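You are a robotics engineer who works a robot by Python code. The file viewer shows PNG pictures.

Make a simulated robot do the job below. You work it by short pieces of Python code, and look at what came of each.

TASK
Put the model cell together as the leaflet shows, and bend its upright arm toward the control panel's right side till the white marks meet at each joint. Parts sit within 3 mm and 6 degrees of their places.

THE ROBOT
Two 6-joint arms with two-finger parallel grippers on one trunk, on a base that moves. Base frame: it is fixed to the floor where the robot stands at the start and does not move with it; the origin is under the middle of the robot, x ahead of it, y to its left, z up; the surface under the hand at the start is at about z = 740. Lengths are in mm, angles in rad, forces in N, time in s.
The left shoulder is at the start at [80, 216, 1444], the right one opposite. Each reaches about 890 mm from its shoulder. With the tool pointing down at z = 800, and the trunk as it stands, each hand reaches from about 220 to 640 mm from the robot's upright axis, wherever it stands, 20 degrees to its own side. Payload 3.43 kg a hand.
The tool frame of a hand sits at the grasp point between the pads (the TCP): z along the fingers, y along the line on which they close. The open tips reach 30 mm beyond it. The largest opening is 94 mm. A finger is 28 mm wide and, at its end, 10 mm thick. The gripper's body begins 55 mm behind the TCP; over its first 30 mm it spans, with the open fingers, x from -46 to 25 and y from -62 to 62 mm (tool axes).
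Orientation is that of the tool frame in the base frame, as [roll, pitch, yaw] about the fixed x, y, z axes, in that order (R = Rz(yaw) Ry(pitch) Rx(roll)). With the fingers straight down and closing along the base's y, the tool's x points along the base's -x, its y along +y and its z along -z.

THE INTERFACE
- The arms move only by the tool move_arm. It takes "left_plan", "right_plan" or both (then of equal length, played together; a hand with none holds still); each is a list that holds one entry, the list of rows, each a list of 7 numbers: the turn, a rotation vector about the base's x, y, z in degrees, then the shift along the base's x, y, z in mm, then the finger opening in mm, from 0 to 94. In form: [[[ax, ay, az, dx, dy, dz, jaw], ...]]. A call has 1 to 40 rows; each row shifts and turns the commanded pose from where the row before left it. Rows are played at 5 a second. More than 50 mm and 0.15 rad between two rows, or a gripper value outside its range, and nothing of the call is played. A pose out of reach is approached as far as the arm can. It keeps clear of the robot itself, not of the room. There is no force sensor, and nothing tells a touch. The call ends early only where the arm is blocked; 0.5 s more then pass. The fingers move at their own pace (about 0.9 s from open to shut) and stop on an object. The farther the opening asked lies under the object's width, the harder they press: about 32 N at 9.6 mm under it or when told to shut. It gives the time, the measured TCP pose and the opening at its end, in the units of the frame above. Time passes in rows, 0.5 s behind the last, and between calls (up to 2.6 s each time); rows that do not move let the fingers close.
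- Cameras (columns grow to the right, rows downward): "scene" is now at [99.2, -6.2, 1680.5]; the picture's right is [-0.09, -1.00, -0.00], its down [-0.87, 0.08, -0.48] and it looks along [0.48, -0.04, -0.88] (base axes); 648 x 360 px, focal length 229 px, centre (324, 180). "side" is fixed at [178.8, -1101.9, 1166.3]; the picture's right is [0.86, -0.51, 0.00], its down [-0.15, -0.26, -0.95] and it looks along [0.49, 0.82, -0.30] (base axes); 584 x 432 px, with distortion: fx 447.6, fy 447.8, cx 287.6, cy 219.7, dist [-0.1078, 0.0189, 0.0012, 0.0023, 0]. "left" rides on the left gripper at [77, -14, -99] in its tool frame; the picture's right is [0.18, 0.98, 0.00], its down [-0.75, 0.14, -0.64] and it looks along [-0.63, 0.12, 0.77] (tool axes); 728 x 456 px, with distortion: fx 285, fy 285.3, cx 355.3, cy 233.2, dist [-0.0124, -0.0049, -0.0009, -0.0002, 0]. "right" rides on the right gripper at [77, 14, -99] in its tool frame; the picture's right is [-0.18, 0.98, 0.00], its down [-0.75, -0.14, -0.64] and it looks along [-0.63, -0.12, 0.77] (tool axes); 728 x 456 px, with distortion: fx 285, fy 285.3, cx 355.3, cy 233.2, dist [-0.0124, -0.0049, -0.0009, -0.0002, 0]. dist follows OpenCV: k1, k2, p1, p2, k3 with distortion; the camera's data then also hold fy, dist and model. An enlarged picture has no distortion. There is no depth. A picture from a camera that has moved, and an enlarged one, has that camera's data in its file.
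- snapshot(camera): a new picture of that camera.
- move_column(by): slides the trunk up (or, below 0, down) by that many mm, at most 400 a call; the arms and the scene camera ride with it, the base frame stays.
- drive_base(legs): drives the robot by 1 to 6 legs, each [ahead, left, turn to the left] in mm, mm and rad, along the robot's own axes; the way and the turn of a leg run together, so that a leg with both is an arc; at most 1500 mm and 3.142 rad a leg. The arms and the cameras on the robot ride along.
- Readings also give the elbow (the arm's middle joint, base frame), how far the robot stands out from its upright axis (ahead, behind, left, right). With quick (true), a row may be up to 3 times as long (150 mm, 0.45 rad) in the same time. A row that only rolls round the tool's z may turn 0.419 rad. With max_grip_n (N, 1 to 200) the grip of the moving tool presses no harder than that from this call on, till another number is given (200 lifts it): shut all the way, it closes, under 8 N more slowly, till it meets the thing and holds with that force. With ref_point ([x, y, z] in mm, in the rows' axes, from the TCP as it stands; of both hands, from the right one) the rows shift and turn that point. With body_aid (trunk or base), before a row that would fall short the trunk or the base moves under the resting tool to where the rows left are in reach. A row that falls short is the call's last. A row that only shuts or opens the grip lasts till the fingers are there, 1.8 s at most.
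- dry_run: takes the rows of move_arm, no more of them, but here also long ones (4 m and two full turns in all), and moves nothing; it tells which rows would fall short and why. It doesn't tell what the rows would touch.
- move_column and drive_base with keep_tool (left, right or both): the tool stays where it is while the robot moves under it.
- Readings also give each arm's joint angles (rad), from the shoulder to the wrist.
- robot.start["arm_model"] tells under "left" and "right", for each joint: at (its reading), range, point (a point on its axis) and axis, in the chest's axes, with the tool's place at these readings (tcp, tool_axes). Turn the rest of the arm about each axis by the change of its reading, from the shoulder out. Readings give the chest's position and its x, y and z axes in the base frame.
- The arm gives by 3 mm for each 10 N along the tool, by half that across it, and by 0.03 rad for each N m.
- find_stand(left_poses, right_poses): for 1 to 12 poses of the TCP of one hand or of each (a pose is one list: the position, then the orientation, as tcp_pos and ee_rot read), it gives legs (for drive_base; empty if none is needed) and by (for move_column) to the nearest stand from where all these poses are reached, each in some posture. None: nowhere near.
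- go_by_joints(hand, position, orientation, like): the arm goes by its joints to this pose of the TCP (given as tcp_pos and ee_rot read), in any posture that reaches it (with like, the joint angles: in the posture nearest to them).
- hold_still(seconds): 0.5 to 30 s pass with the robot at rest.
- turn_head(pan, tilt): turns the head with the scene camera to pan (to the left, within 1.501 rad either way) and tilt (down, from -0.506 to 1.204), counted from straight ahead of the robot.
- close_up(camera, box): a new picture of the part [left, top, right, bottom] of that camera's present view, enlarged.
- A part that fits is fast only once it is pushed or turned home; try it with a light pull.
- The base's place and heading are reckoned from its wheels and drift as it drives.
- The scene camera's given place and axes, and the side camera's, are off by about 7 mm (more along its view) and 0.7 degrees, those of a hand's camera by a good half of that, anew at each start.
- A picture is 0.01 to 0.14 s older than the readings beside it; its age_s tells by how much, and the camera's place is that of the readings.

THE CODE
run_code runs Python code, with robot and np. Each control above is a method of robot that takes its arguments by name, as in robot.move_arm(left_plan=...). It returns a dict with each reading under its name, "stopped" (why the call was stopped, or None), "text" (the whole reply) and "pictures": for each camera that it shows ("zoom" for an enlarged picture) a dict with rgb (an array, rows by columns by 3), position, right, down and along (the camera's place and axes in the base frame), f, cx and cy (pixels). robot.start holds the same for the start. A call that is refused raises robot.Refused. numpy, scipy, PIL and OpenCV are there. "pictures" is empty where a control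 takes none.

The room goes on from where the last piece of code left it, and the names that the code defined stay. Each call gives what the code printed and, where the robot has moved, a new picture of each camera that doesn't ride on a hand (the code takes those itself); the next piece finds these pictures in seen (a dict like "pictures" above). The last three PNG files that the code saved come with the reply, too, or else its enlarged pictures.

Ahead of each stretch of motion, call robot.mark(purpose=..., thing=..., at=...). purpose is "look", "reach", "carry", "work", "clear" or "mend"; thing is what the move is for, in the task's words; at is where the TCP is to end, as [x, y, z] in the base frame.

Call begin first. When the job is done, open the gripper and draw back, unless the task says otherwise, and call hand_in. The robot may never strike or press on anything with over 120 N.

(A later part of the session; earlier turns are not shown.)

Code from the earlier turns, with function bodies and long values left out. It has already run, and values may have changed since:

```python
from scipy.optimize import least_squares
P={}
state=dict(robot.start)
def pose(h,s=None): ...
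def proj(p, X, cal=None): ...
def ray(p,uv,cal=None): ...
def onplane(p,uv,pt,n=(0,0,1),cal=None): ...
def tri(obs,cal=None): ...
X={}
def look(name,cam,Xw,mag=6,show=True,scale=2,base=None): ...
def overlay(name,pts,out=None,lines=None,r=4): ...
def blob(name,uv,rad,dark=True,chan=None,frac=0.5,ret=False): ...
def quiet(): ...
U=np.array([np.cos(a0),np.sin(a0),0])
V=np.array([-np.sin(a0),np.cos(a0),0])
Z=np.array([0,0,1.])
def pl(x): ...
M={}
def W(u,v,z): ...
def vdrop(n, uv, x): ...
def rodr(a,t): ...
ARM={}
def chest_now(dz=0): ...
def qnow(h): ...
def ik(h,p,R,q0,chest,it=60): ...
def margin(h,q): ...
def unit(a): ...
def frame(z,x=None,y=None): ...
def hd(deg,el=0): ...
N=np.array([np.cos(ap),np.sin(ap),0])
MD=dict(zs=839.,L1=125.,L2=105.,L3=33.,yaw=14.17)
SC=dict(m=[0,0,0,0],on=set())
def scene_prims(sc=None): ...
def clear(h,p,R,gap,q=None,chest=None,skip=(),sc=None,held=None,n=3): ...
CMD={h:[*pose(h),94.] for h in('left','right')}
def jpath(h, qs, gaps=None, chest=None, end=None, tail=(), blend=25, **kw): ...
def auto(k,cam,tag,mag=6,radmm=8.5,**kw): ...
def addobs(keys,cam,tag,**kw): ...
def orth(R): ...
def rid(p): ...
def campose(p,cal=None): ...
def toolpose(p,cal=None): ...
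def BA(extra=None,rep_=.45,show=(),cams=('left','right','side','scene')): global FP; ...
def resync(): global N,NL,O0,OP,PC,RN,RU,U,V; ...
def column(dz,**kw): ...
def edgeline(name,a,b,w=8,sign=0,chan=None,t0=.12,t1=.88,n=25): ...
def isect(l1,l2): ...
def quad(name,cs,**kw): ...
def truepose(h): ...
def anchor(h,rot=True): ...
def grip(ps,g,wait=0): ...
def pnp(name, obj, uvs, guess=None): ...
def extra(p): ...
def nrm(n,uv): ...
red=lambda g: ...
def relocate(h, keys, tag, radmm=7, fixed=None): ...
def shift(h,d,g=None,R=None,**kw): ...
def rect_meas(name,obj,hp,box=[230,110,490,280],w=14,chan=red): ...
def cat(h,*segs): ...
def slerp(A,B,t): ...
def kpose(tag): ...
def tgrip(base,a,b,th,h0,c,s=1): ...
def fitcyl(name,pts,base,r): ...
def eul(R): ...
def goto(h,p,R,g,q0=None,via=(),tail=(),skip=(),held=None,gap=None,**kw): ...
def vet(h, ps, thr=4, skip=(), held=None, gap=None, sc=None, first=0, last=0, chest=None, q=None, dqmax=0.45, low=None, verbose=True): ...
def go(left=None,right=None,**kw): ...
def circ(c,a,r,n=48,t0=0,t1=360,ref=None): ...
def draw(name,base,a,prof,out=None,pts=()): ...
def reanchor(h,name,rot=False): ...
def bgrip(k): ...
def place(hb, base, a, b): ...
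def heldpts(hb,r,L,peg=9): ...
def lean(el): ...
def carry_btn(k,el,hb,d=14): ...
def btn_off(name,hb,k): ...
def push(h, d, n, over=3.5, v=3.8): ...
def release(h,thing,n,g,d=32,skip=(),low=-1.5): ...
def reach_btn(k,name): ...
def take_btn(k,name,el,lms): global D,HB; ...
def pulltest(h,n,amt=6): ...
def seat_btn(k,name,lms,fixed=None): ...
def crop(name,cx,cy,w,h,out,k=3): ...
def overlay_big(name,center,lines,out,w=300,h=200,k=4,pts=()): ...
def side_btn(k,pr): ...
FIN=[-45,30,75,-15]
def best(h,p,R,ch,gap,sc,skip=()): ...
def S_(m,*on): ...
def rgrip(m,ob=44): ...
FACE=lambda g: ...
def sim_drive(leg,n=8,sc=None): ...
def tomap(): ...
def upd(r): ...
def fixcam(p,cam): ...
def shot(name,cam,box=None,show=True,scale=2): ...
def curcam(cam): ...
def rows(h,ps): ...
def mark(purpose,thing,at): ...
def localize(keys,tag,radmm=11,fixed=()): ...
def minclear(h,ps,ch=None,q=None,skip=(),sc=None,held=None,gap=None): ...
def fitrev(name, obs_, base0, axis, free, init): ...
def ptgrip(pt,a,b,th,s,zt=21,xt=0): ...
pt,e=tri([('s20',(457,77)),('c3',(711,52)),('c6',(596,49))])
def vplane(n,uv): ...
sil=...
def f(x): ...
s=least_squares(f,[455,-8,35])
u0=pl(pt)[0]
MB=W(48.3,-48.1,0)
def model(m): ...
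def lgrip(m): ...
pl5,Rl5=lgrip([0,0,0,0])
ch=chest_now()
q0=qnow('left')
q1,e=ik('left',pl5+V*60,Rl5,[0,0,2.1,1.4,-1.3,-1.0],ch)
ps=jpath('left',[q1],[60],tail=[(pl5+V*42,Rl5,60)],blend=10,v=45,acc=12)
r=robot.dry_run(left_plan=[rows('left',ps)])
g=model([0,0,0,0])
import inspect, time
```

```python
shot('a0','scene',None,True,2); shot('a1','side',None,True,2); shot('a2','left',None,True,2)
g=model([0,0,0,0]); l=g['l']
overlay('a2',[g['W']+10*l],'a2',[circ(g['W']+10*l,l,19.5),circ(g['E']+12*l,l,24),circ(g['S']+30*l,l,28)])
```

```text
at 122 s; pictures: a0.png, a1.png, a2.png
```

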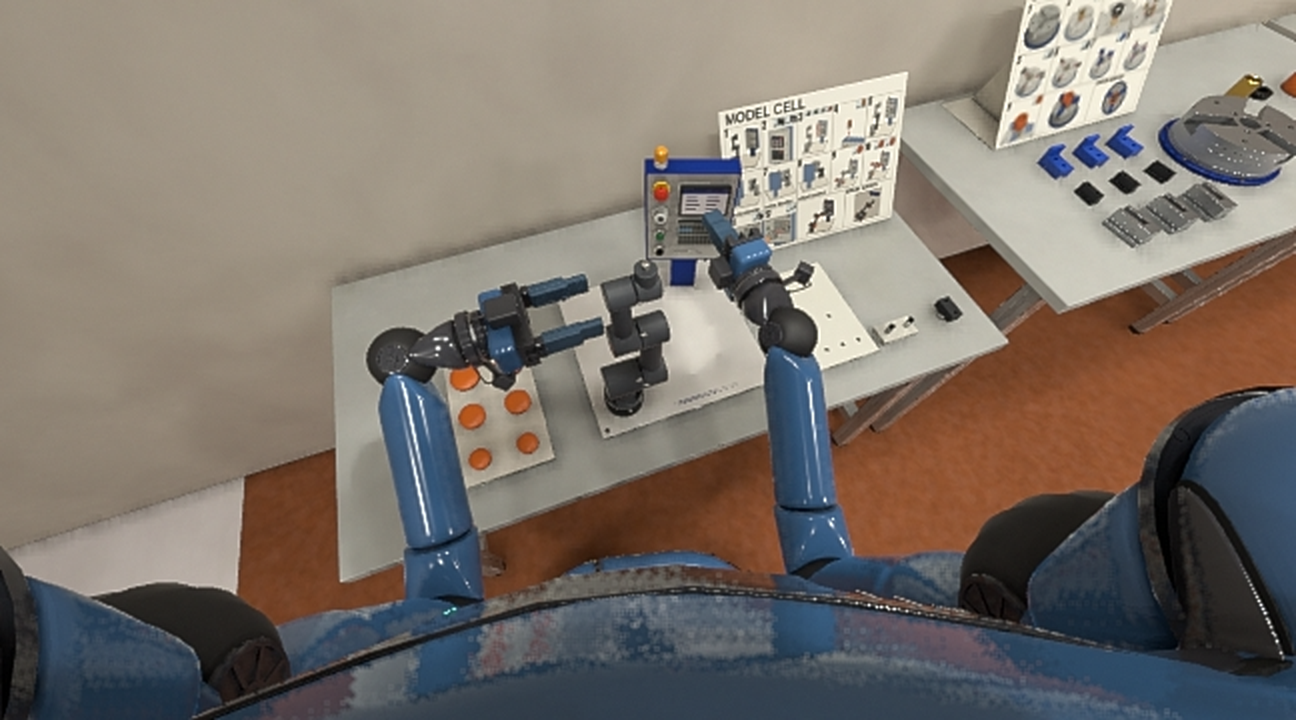

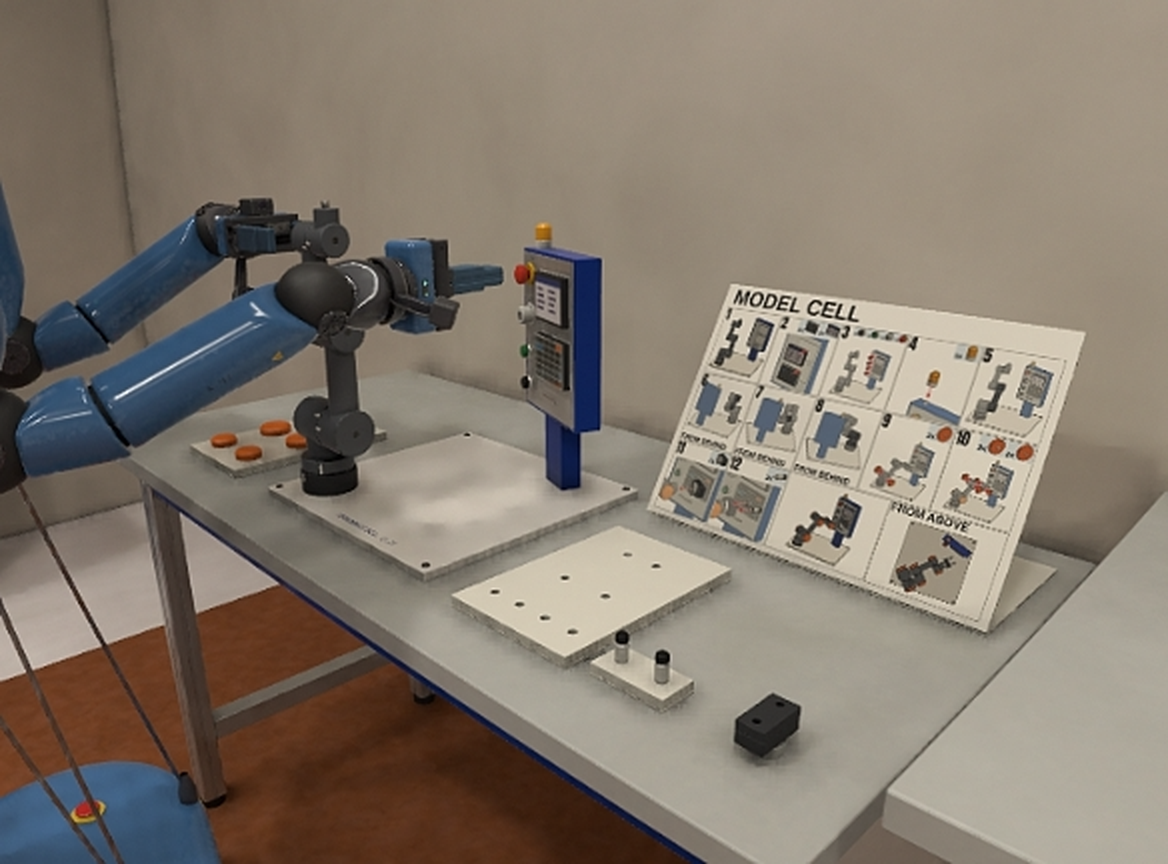

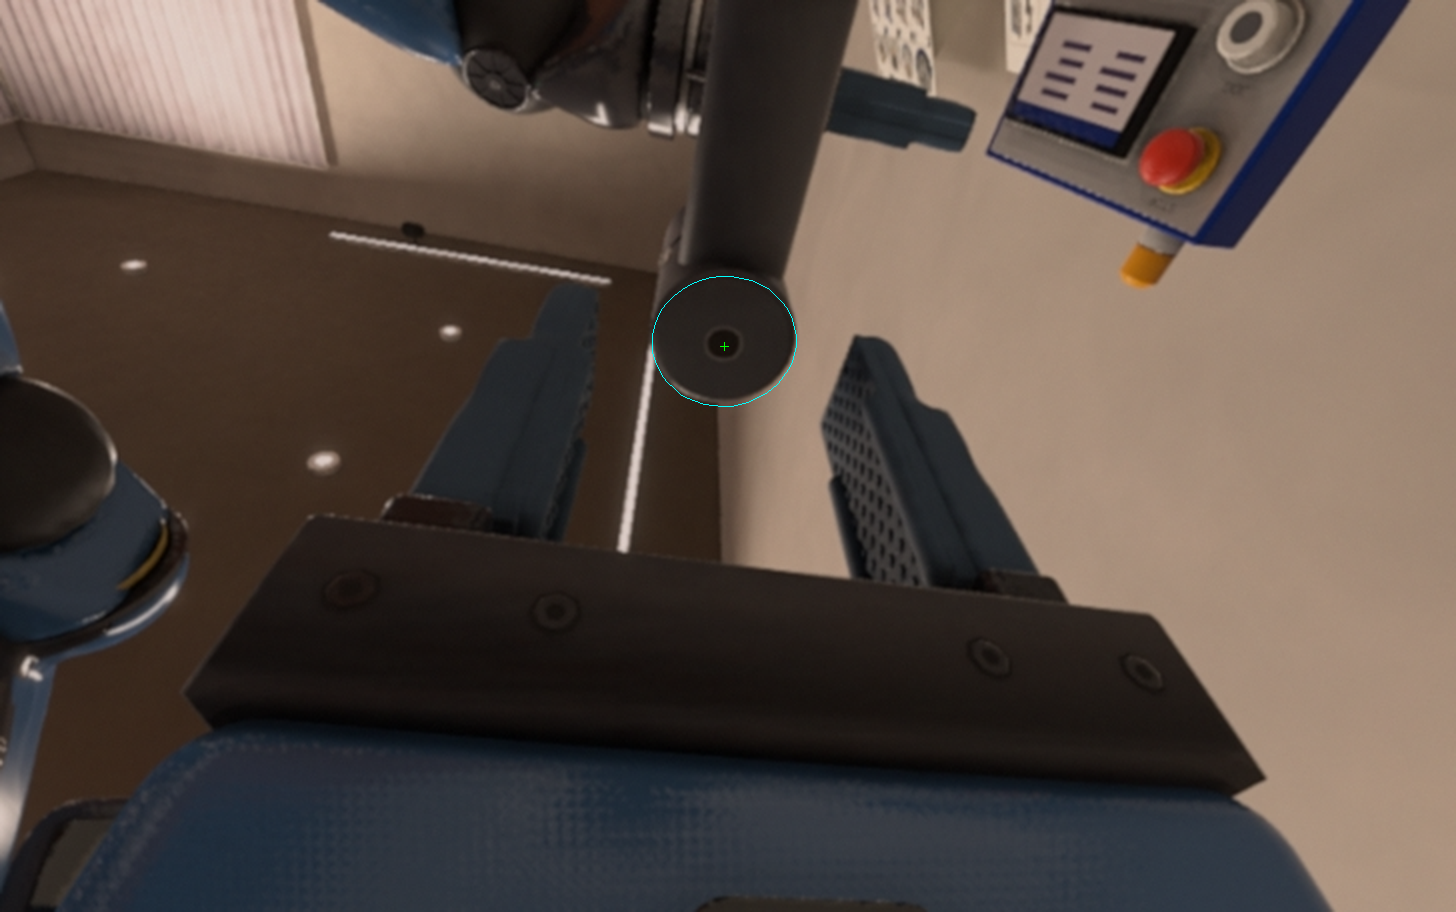

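```python
MP=('mbase','msh','mup','mel','mfo','mwr','mfl','mpeg')
ps=cat('left',([(pl5+0.5*Z*-1,Rl5,52)],dict(v=14,v1=6)))
vet('left',ps,thr=3)
# check the whole bend in advance
def bendpath(fn,m0,m1,n,g,ease=True):
    t=np.arange(1,n+1)/n
    if ease:
        vv=np.minimum(np.minimum((np.arange(n)+.7)/2.5,(n-np.arange(n)-.3)/2.5),1); t=np.cumsum(vv)/vv.sum()
    ms=[np.array(m0)+(np.array(m1)-np.array(m0))*a for a in t]
    return [(*fn(m),float(g)) for m in ms],ms
p5,m5=bendpath(lgrip,[0,0,0,0],[0,30,0,0],12,28); p6,m6=bendpath(lgrip,[0,30,0,0],[0,30,75,0],15,28)
q=vet('left',p5,skip=MP,gap=39,dqmax=.6); q=vet('left',p6,skip=MP,gap=39,q=q)
pr=scene_prims()
for m in m5[::3]+m6[::2]:
    g=model(m); Q=np.vstack([circ(g['F']+10*g['e3'],g['e3'],5),circ(g['W']-61*g['l'],g['l'],20),circ(g['F'],g['e3'],15)])
    sc=dict(SC); sc['m']=list(m)
    print(np.round(m),round(pr['panel'](Q).min()),round(pr['bred'](Q).min()),clear('right',*CMD['right'][:2],1,qnow('right'),chest_now(),sc=sc,n=1), clear('left',*lgrip(m),39,sc=sc,skip=('mwr',),n=2))
```

```text
left 4 rows; ik err 0.0 margin 0.43 min|j6| 1.35 max dq 0.03 q end [-0.   -0.01  2.12  1.44 -1.35 -1.02] [(6.0, 3, ('fing', 'mwr')), (10.0, 3, ('fing', 'mfo')), (22.8, 3, ('fing', 'mfl')), (39.2, 3, ('fing', 'mpeg'))]
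left 12 rows; ik err 0.0 margin 0.46 min|j6| 1.36 max dq 0.12 q end [ 0.06  0.26  1.68  1.5  -1.4  -0.67] [(129.4, 11, ('fing', 'bred')), (136.0, 11, ('fing', 'panel')), (143.7, 11, ('fing', 'bsil')), (148.5, 11, ('elbow', 'W2'))]
left 15 rows; ik err 0.0 margin 0.6 min|j6| 1.4 max dq 0.07 q end [ 0.08  0.39  1.12  1.58 -1.4   0.19] [(104.3, 14, ('body', 'plate')), (111.9, 14, ('body', 'S1')), (112.5, 14, ('fore', 'S1')), (114.0, 14, ('fore', 'S2'))]
[0. 1. 0. 0.] 219 201 [(59.0, 'fing', 'screen')] [(3.5, 'fing', 'mfo'), (18.7, 'fing', 'mfl')]
[0. 9. 0. 0.] 188 172 [(59.0, 'fing', 'screen')] [(3.5, 'fing', 'mfo'), (18.7, 'fing', 'mfl')]
[ 0. 18.  0.  0.] 155 140 [(59.0, 'fing', 'screen')] [(3.5, 'fing', 'mfo'), (18.7, 'fing', 'mfl')]
[ 0. 27.  0.  0.] 124 111 [(59.0, 'fing', 'screen')] [(3.5, 'fing', 'mfo'), (18.7, 'fing', 'mfl')]
[ 0. 30.  2.  0.] 112 101 [(59.0, 'fing', 'screen')] [(3.5, 'fing', 'mfo'), (18.7, 'fing', 'mfl')]
[ 0. 30. 11.  0.] 98 90 [(59.0, 'fing', 'screen')] [(3.5, 'fing', 'mfo'), (18.7, 'fing', 'mfl')]
[ 0. 30. 23.  0.] 86 79 [(59.0, 'fing', 'screen')] [(3.5, 'fing', 'mfo'), (18.7, 'fing', 'mfl')]
[ 0. 30. 35.  0.] 78 75 [(59.0, 'fing', 'screen')] [(3.5, 'fing', 'mfo'), (18.7, 'fing', 'mfl')]
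[ 0. 30. 46.  0.] 73 79 [(59.0, 'fing', 'screen')] [(3.5, 'fing', 'mfo'), (18.7, 'fing', 'mfl')]
[ 0. 30. 58.  0.] 72 88 [(59.0, 'fing', 'screen')] [(3.5, 'fing', 'mfo'), (18.7, 'fing', 'mfl')]
[ 0. 30. 69.  0.] 72 100 [(59.0, 'fing', 'screen')] [(3.5, 'fing', 'mfo'), (18.7, 'fing', 'mfl')]
[ 0. 30. 75.  0.] 74 106 [(59.0, 'fing', 'screen')] [(3.5, 'fing', 'mfo'), (18.7, 'fing', 'mfl')]
at 122 s; pictures: none, as the robot has not moved
```

```python
ps=cat('left',([(pl5-0.4*Z,Rl5,52)],dict(v=12,v1=6)),28)
vet('left',ps[:-1],thr=3)
mark('reach','model arm',pl5); r=go(left=ps)
print(pose('left')[0],state['left'] if 'left' in state else state.keys())
shot('l16','left',None,True,2)
```

```text
left 4 rows; ik err 0.0 margin 0.43 min|j6| 1.35 max dq 0.03 q end [-0.   -0.01  2.12  1.44 -1.35 -1.02] [(6.0, 3, ('fing', 'mwr')), (10.0, 3, ('fing', 'mfo')), (22.8, 3, ('fing', 'mfl')), (39.2, 3, ('fing', 'mpeg'))]
left [ 454.1   -0.2 1068.7] err [ 0.52 -2.24 -0.5 ] [-0.12 -0.31 -0.11] gap 39.7 q [-0.01 -0.01  2.12  1.44 -1.35 -1.02]
right [ 597.4 -177.3 1030.5] err [-1.46 -0.98  1.67] [ 0.08 -0.02 -0.03] gap 0.2 q [ 0.01 -0.05  2.03  0.65 -0.5  -2.17]
chest [-2.2, -12.2, 1300.4] t 123.6 stopped None
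[ 454.1   -0.2 1068.7] dict_keys(['stopped', 'text', 'time_s', 'left_tcp_pos', 'left_ee_rot', 'left_finger_gap', 'left_joint angles', 'left_elbow', 'right_tcp_pos', 'right_ee_rot', 'right_finger_gap', 'right_joint angles', 'right_elbow', 'trunk travel left (down, up)', 'robot x, y, heading', 'stands out', 'chest position', 'chest axes', 'head pan, tilt', 'pictures', 'arm_model', "left joints allow a turn about the tool's z of", "right joints allow a turn about the tool's z of", 'stopped in row 8 (right hand)'])
at 124 s; pictures: scene, side, l16.png
```

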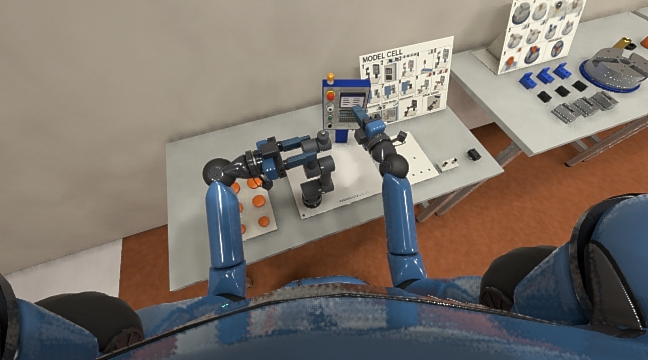

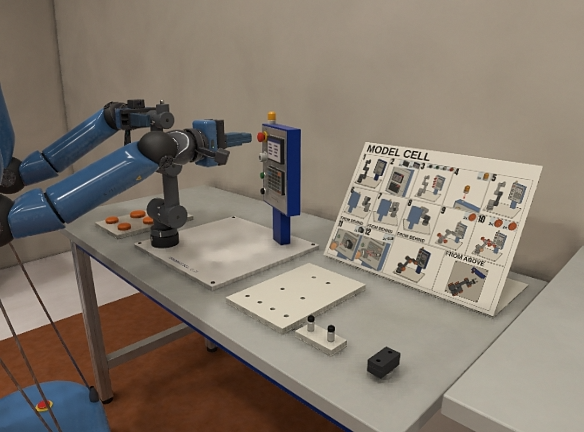

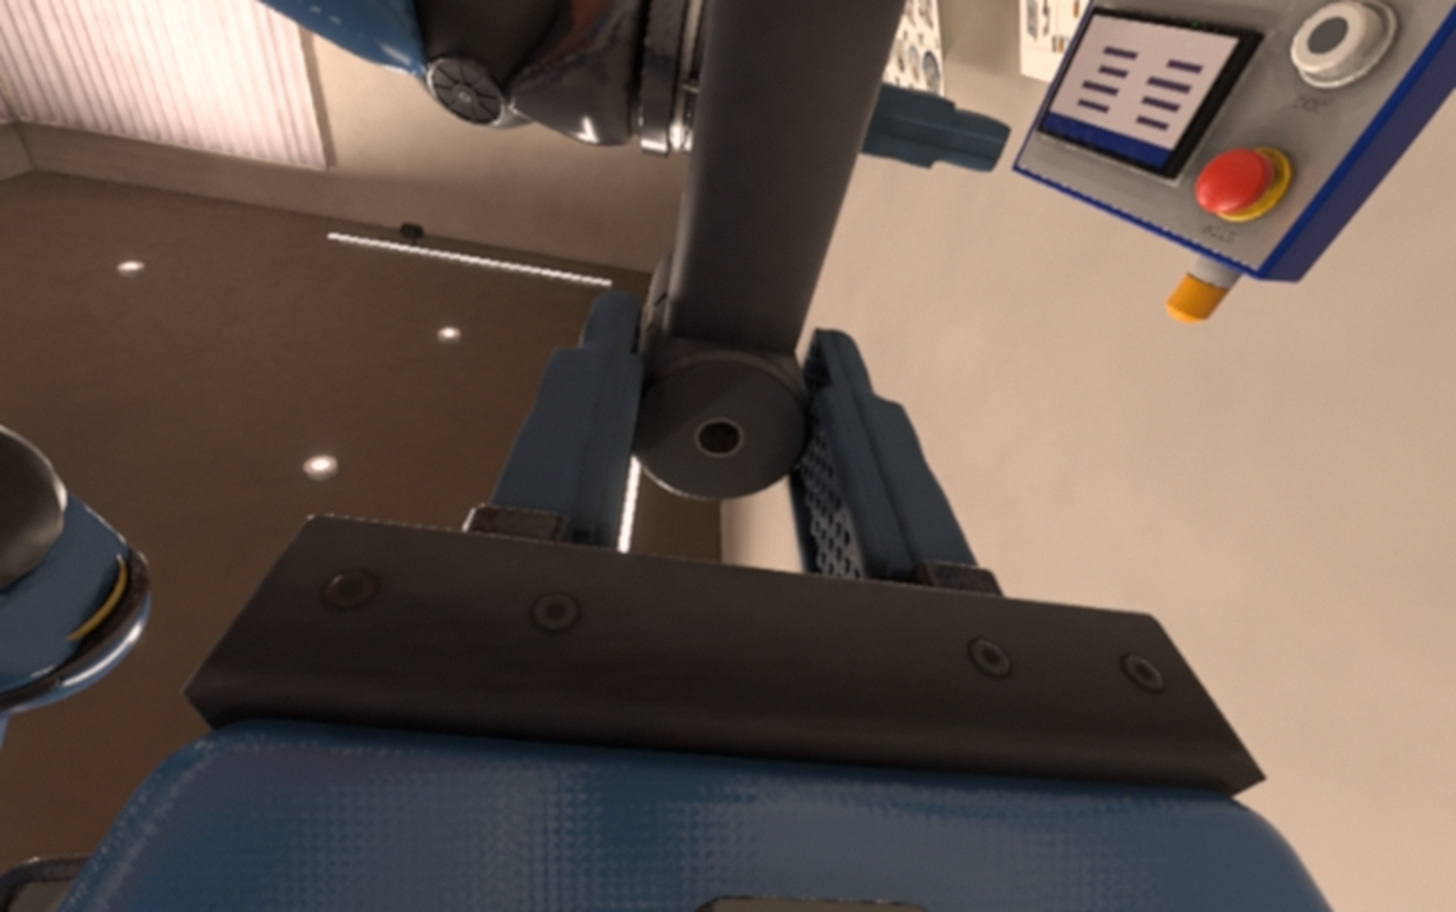

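```python
g=model([0,0,0,0]); look('sc_b0','scene',g['S']-25*g['l'],6,False); look('sd_b0','side',g['E'],2.5,False)
mark('work','model arm shoulder joint',p5[-1][0]); vet('left',p5,skip=MP,gap=39); r=go(left=p5); SC['m']=[0,30,0,0]
def mlines(m):
    g=model(m); l=g['l']; L=[]
    for k,r_,a,b in[('S',28,30,-74),('E',24,12,-74),('W',19.5,10,-61)]:
        L+=[circ(g[k]+a*l,l,r_),circ(g[k]+b*l,l,r_)]
    L+=[circ(g['F'],g['e3'],15),[g['F'],g['F']+9*g['e3']]]
    return L
look('sd_b1','side',model(SC['m'])['E'],2.5,False); overlay('sd_b1',[],'sd_b1',mlines(SC['m']))
look('sc_b1','scene',g['S']-25*g['l']+30*Z,6,True)
```

```text
left 12 rows; ik err 0.0 margin 0.45 min|j6| 1.36 max dq 0.05 q end [ 0.06  0.26  1.68  1.5  -1.4  -0.67] [(129.4, 11, ('fing', 'bred')), (136.0, 11, ('fing', 'panel')), (143.7, 11, ('fing', 'bsil')), (148.5, 11, ('elbow', 'W2'))]
left [ 563.1   29.5 1039.3] err [-2.01 -0.57  0.51] [-0.02 -0.23 -0.09] gap 39.6 q [ 0.06  0.25  1.69  1.5  -1.39 -0.67]
right [ 597.4 -178.2 1029.8] err [-1.46 -1.88  0.97] [ 0.08 -0.02 -0.03] gap 0.2 q [ 0.01 -0.05  2.03  0.65 -0.5  -2.16]
chest [-3.2, -12.0, 1299.3] t 126.3 stopped None
at 126 s; pictures: scene, side, sd_b1.png, sc_b1.png
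```

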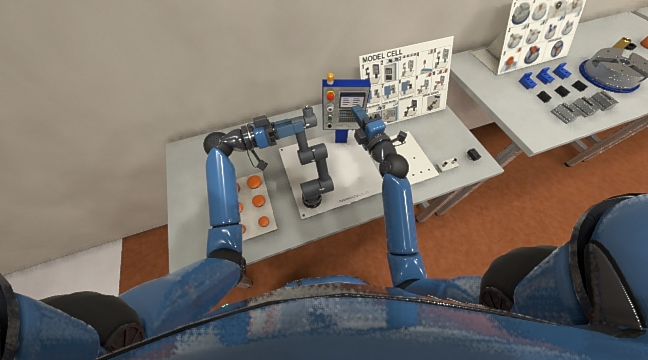

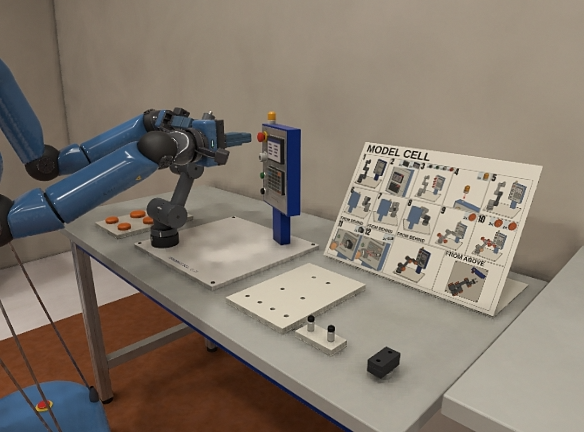

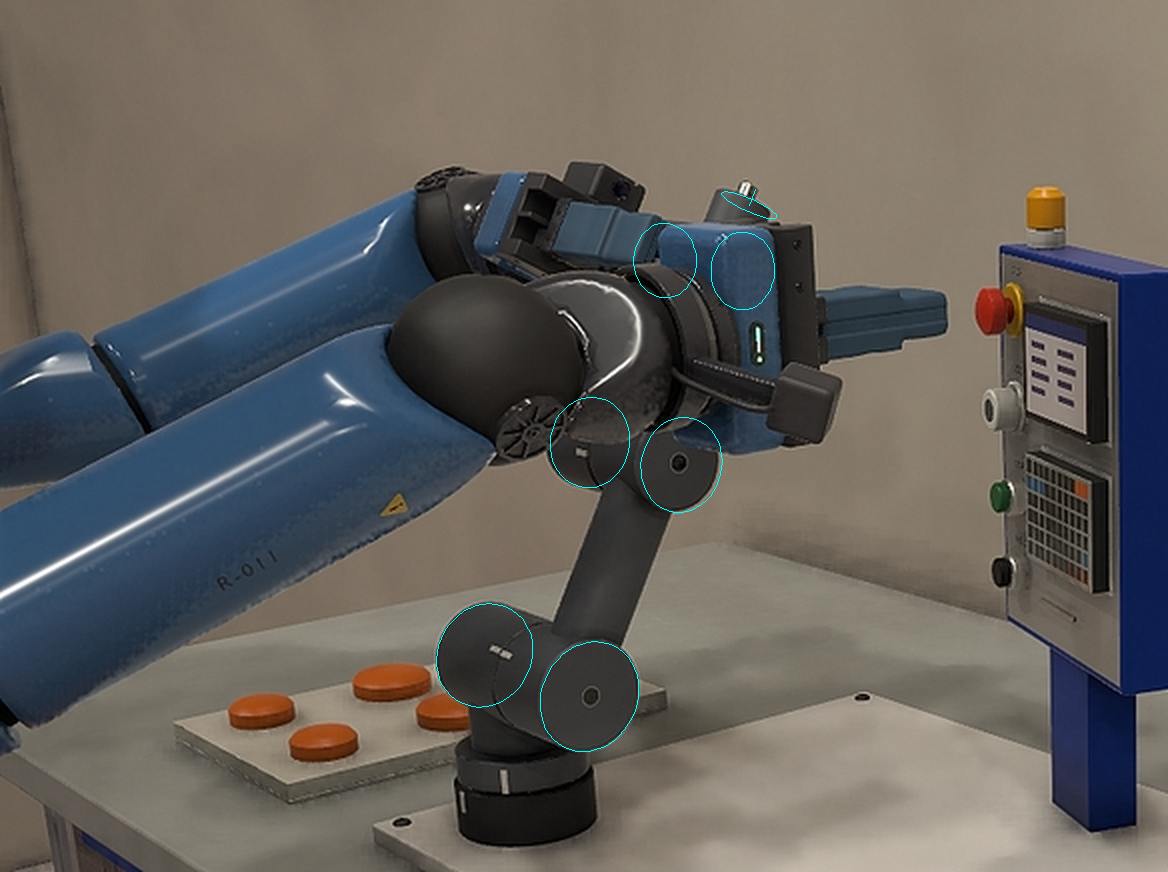

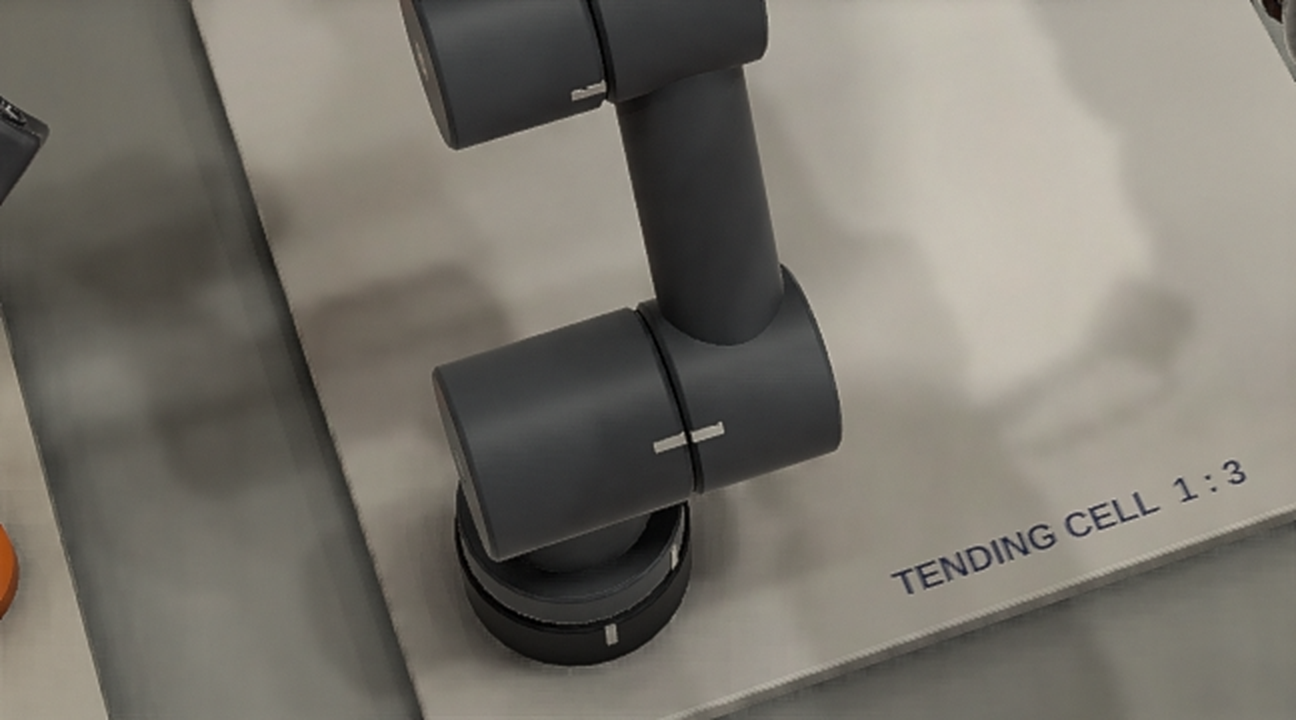

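```python
mark('work','model arm elbow joint',p6[-1][0]); vet('left',p6,skip=MP,gap=39); r=go(left=p6); SC['m']=[0,30,75,0]
g=model(SC['m'])
look('sd_b2','side',g['E'],2.5,False); overlay('sd_b2',[],'sd_b2',mlines(SC['m']))
look('sc_b2','scene',g['S']-25*g['l']+30*Z,6,True)
look('sc_b3','scene',(g['E']+g['W'])/2-25*g['l'],6,True)
```

```text
left 15 rows; ik err 0.0 margin 0.6 min|j6| 1.4 max dq 0.07 q end [ 0.08  0.39  1.12  1.58 -1.4   0.2 ] [(104.3, 14, ('body', 'plate')), (111.9, 14, ('body', 'S1')), (112.5, 14, ('fore', 'S1')), (114.0, 14, ('fore', 'S2'))]
left [615.1  42.3 920.8] err [2.55 0.3  0.12] [-0.09  0.17  0.17] gap 39.6 q [ 0.08  0.39  1.12  1.58 -1.4   0.2 ]
right [ 599.4 -177.4 1029.2] err [ 0.54 -1.08  0.37] [ 0.08 -0.02 -0.03] gap 0.2 q [ 0.01 -0.05  2.03  0.65 -0.5  -2.17]
chest [-1.9, -12.1, 1299.5] t 129.6 stopped None
at 130 s; pictures: scene, side, sd_b2.png, sc_b2.png, sc_b3.png
```

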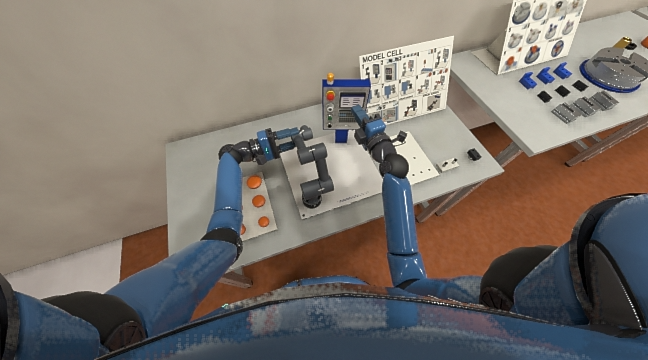

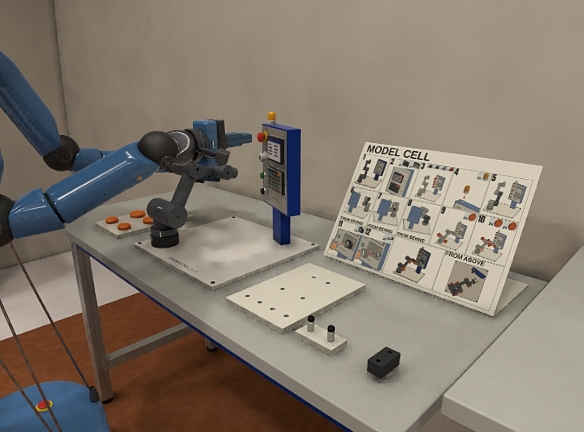

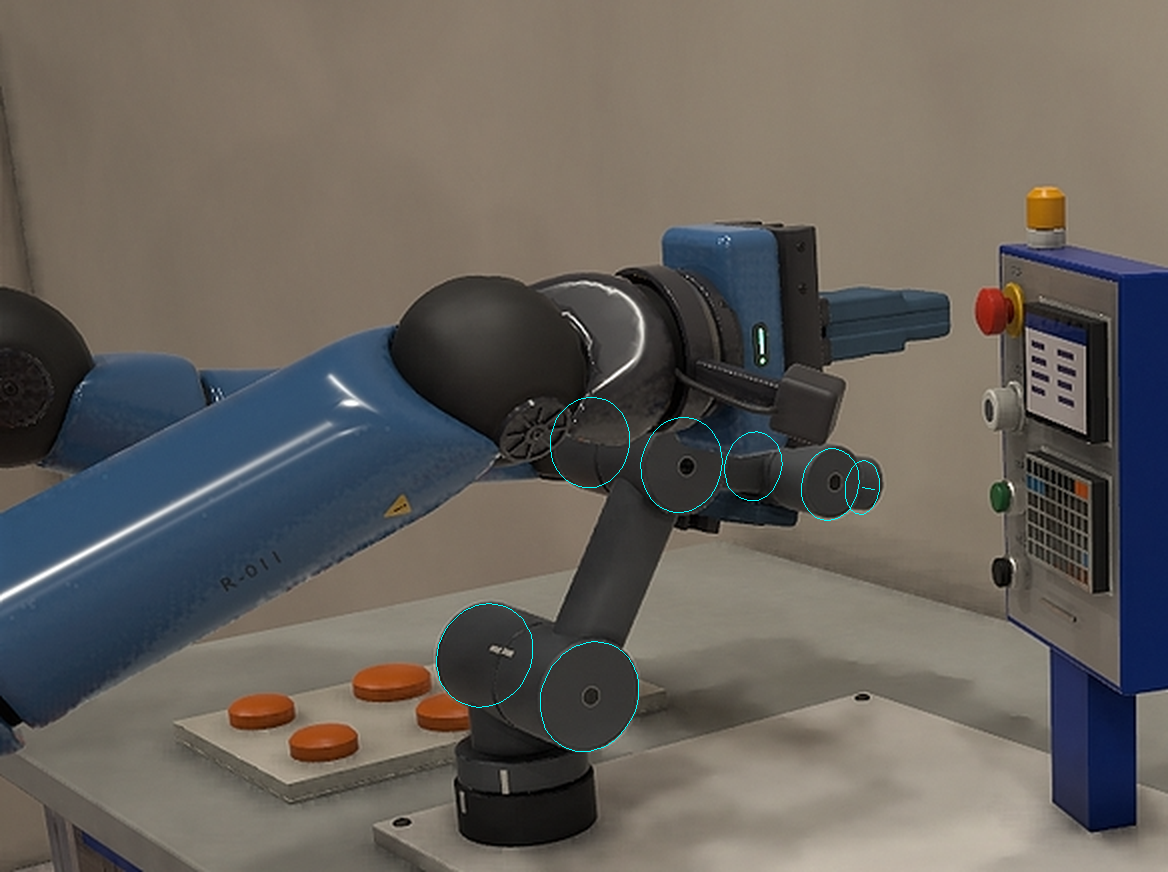

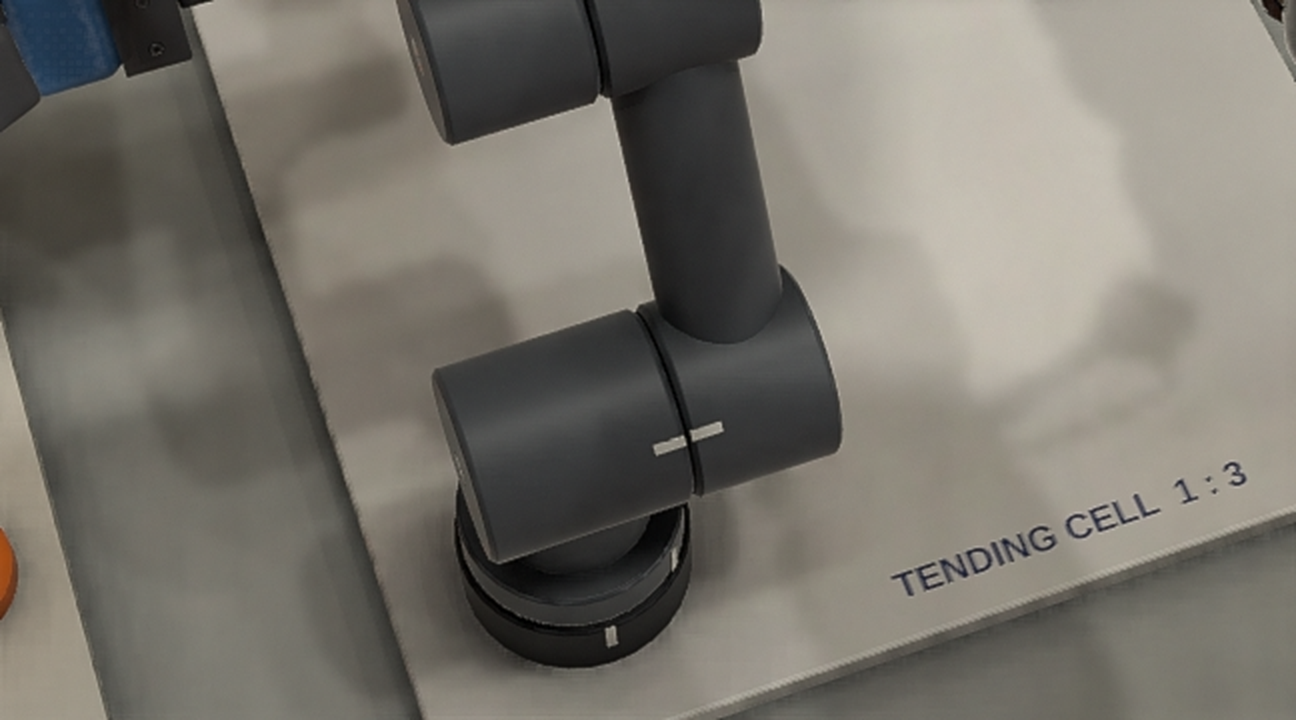

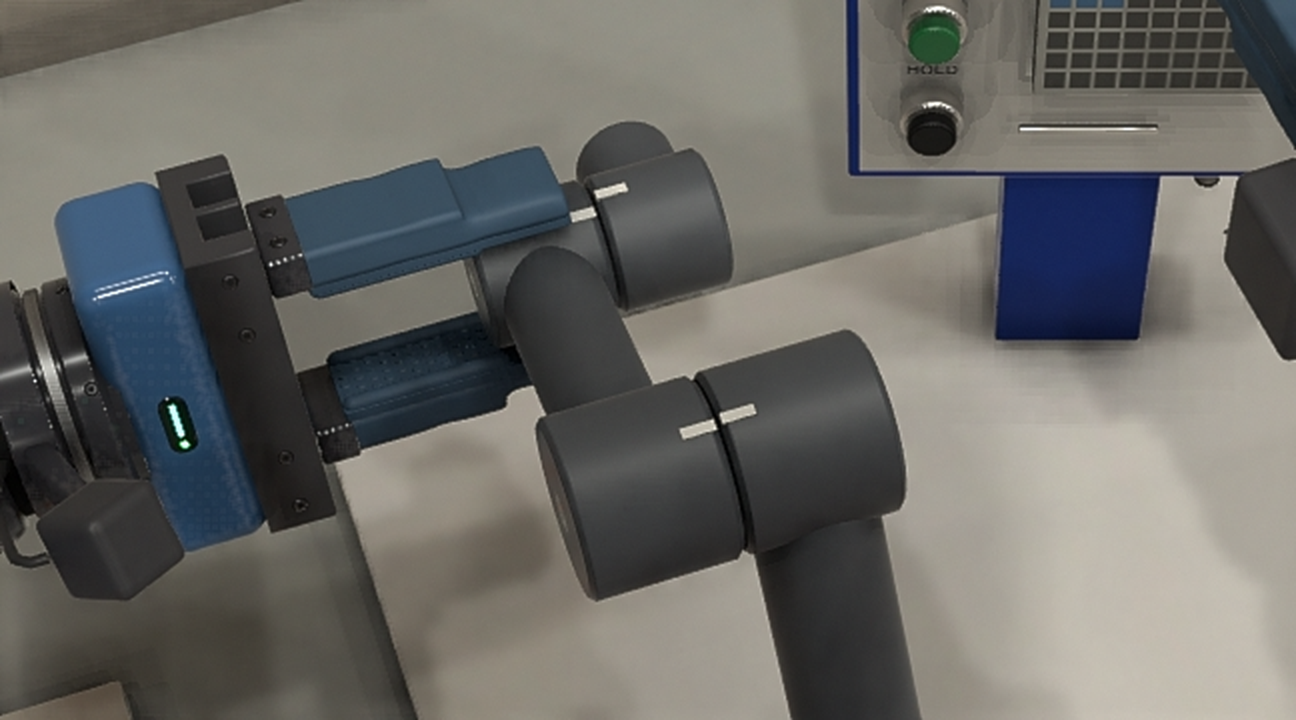

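```python
import cv2
def raycyl(p,uv,c,a,r):
    o,dv=ray(p,uv) if isinstance(ray(p,uv),tuple) else (campose(p)[0],ray(p,uv))
    dv=unit(dv); w=o-c; w=w-(w@a)*a; e=dv-(dv@a)*a; A=e@e; B=2*w@e; C=w@w-r*r; D=B*B-4*A*C
    if D<0: return None
    return o+dv*(-B-np.sqrt(D))/(2*A)
def marks(name,m,which='SEWB',thr=140):
    p=P[name]; im=p['rgb'].astype(float); gl=im.min(2); g=model(m); l=g['l']; out={}
    n,lab,st,ce=cv2.connectedComponentsWithStats((gl>thr).astype(np.uint8))
    J={'S':(g['S'],l,28,-30,Z,g['d']),'E':(g['E'],l,24,-30,Z,g['d']),'W':(g['W'],l,20,-27,Z,g['d']),'B':(MB,Z,35,780,-U,-V)}
    for k in which:
        c,a,r_,off,e0,e1=J[k]; res=[]
        for i in range(1,n):
            if not 12<st[i,4]<600: continue
            ys,xs=np.nonzero(cv2.dilate((lab==i).astype(np.uint8),np.ones((3,3),np.uint8))); w=np.clip(gl[ys,xs]-np.percentile(gl[ys,xs],5),0,None)
            uv=(np.array([xs@w,ys@w])/w.sum()+.5)*p['scale']-.5*p['scale']*0
            x=raycyl(p,uv,c,a,r_)
            if x is None or abs((x-c)@a-off)>16: continue
            res.append((round((x-c)@a,1),round(np.degrees(np.arctan2((x-c)@e1,(x-c)@e0)),1),int(st[i,4])))
        out[k]=sorted(res,reverse=True)
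    print(name,out); return out
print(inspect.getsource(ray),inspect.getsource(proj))
marks('sc_b1',[0,30,0,0],'SB'); marks('sc_b2',SC['m'],'SB'); marks('sc_b3',SC['m'],'EW'); 
look('sd_b3','side',g['S']-20*Z-30*g['l'],6,True); marks('sd_b3',SC['m'],'SB',120)
```

```text
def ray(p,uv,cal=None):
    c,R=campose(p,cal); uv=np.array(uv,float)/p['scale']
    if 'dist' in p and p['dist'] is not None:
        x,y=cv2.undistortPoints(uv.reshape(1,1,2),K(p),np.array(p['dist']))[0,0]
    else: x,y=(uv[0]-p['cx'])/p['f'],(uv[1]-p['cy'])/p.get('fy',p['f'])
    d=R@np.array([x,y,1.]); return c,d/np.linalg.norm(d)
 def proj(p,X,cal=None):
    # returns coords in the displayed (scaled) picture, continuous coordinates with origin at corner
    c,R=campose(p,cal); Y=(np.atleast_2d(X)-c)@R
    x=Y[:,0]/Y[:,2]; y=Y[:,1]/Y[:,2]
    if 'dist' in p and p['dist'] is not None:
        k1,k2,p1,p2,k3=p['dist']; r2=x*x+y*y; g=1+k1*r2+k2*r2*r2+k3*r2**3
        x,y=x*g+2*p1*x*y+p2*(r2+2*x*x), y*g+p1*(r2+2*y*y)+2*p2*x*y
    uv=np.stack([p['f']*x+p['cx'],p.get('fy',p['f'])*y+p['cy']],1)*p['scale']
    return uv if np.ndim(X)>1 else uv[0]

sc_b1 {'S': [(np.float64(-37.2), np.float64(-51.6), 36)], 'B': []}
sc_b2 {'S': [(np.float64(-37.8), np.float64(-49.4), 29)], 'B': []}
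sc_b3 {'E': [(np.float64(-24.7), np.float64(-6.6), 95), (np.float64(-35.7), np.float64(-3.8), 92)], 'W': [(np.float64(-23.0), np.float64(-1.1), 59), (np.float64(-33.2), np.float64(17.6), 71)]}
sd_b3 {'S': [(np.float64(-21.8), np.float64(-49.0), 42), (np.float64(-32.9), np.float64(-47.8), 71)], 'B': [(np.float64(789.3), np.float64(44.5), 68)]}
at 130 s; pictures: sd_b3.png
```

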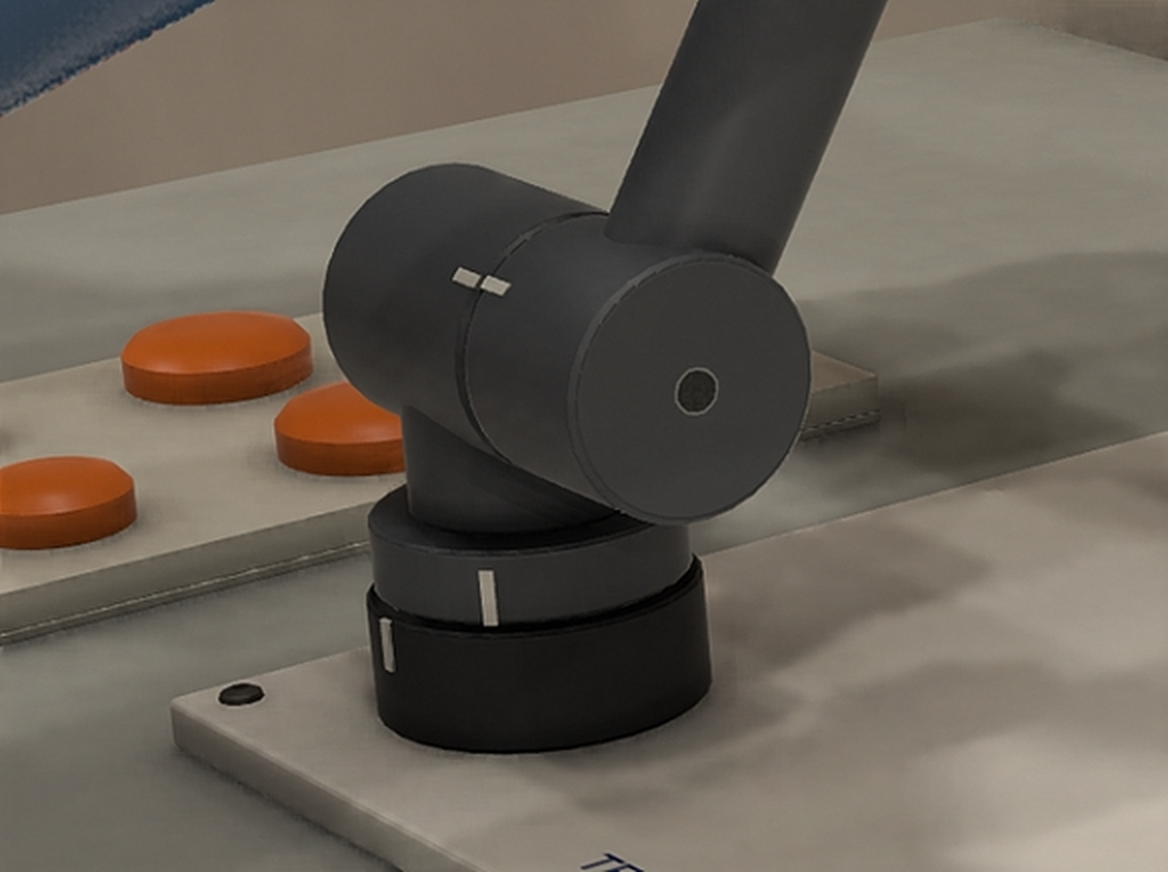

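```python
src=inspect.getsource(scene_prims)
for a,b in [("(28+9*('capS' in on))","(30+10*('capS' in on))"),("(76+9*('capS' in on))","(74+10*('capS' in on))"),("(11+9*('capE' in on))","(12+10*('capE' in on))"),("(76+9*('capE' in on))","(74+10*('capE' in on))"),("(9+9*('capW' in on))","(10+10*('capW' in on))"),("(62+9*('capW' in on))","(61+10*('capW' in on))"),("46.3","44.2")]:
    assert a in src; src=src.replace(a,b)
SPSRC=src; exec(src)
def rgrip(m,ob=44,s=1,ph=0,sl=-37):
    g=model(m); l=g['l']; e3=rodr(l*np.radians(ph))@g['e3'] if ph else g['e3']
    z=np.cos(np.radians(ob))*l+np.sin(np.radians(ob))*e3; up=np.cross(e3,l); xh=np.cross(up,z); R=frame(z,x=s*xh)
    return g['W']+sl*l-8*xh-30*z,R
ch=chest_now()
for s in(1,-1):
  for ob in(15,25,35,44,55):
    q=qnow('right'); out=[]
    seq=[[0,30,75,0],[0,30,75,-15],[-15,30,75,-15],[-30,30,75,-15],[-45,30,75,-15]]
    p0,R0,_=CMD['right']; p1,R1=rgrip(seq[0],ob,s)
    for t in np.linspace(0,1,20): q,e=ik('right',p0+(p1-p0)*t,slerp(R0,R1,t),q,ch)
    mm=9;cl=[];em=0
    for a,b in zip(seq[:-1],seq[1:]):
        for t in np.linspace(0,1,5):
            m=np.array(a)+(np.array(b)-np.array(a))*t; p,R=rgrip(m,ob,s); q,e=ik('right',p,R,q,ch); em=max(em,e); mm=min(mm,margin('right',q).min())
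            sc=dict(SC); sc['m']=m; cl+=clear('right',p,R,40,q,ch,skip=(('fing','mwr'),('fing','mfl')),sc=sc,n=1)
            if t==0 and a is seq[0]: out.append(np.round(q,2))
    print(s,ob,round(em,1),round(mm,2),out[0],np.round(q,2),min(cl))
```

```text
1 15 0.0 0.43 [ 0.02  0.66  0.71  1.5  -1.57  0.05] [ 0.19 -0.03  1.67  1.52 -0.97  0.08] (11.2, 'body', 'keypad')
1 25 602.9 0.0 [ 0.01  0.45  1.06  1.53 -1.36 -3.  ] [ 0.11 -0.12  1.76  1.49 -0.71  0.11] (13.5, 'fing', 'mfo')
1 35 569.9 0.0 [-0.01  0.33  1.29  1.42 -1.21 -3.  ] [-0.   -0.18  1.82  1.42 -0.43  0.16] (12.9, 'fing', 'mfo')
1 44 533.0 0.0 [-0.04  0.24  1.45  1.3  -1.06 -3.  ] [-0.13 -0.21  1.85  1.16 -0.16  0.42] (4.1, 'cam', 'mel')
1 55 470.6 0.0 [-0.11  0.15  1.61  1.11 -0.86 -3.  ] [-0.29 -0.21  1.85 -1.28 -0.22  2.85] (-2.3, 'body', 'mel')
-1 15 81.6 0.0 [ 0.02  0.66  0.71  1.5  -1.57 -3.  ] [ 0.19 -0.03  1.67  1.52 -0.97 -3.  ] (-34.1, 'cam', 'panel')
-1 25 51.5 0.0 [ 0.01  0.48  1.06  1.47 -1.41 -2.93] [ 0.11 -0.12  1.76  1.49 -0.71 -3.  ] (-19.4, 'cam', 'keypad')
-1 35 34.1 0.0 [-0.01  0.34  1.29  1.39 -1.24 -2.81] [-0.   -0.18  1.82  1.42 -0.43 -2.98] (7.3, 'cam', 'keypad')
-1 44 23.0 0.0 [-0.04  0.24  1.46  1.29 -1.07 -2.7 ] [-0.13 -0.21  1.85  1.16 -0.16 -2.73] (2.8, 'body', 'mel')
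-1 55 12.4 0.0 [-0.11  0.15  1.61  1.11 -0.87 -2.54] [-0.29 -0.21  1.85 -1.28 -0.22 -0.29] (-15.4, 'body', 'mel')
at 130 s; pictures: none, as the robot has not moved
```

```python
print(ARM['left']['rng'],ARM['right']['rng'])
for ob in(25,30,35):
    q=np.array([0,.4,1.1,1.5,-1.3,0]); seq=[[0,30,75,0],[0,30,75,-15],[-15,30,75,-15],[-30,30,75,-15],[-45,30,75,-15]]
    mm=9;cl=[];em=0;out=[]
    for a,b in zip(seq[:-1],seq[1:]):
        for t in np.linspace(0,1,5):
            m=np.array(a)+(np.array(b)-np.array(a))*t; p,R=rgrip(m,ob,1); q,e=ik('right',p,R,q,ch); em=max(em,e); mm=min(mm,margin('right',q).min())
            sc=dict(SC); sc['m']=m; cl+=clear('right',p,R,40,q,ch,skip=(('fing','mwr'),('fing','mfl'),('fing','mfo')),sc=sc,n=1)
            if t==0 and a is seq[0]: out.append(np.round(q,2))
    print(ob,round(em,1),round(mm,2),out[0],np.round(q,2),min(cl))
```

```text
[[-1.87  1.87]
 [-1.15  2.16]
 [ 0.03  2.57]
 [-2.86  2.86]
 [-2.01  2.01]
 [-3.    3.  ]] [[-1.87  1.87]
 [-1.15  2.16]
 [ 0.03  2.57]
 [-2.86  2.86]
 [-2.01  2.01]
 [-3.    3.  ]]
25 0.0 0.6 [ 0.01  0.48  1.06  1.47 -1.41  0.22] [ 0.11 -0.12  1.76  1.49 -0.71  0.11] (22.1, 'fing', 'mpeg')
30 0.0 0.68 [ 0.    0.41  1.18  1.43 -1.32  0.28] [ 0.06 -0.15  1.79  1.46 -0.58  0.13] (22.9, 'fing', 'mpeg')
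35 0.0 0.75 [-0.01  0.34  1.29  1.39 -1.24  0.34] [-0.   -0.18  1.82  1.42 -0.43  0.16] (13.7, 'cam', 'mel')
at 130 s; pictures: none, as the robot has not moved
```

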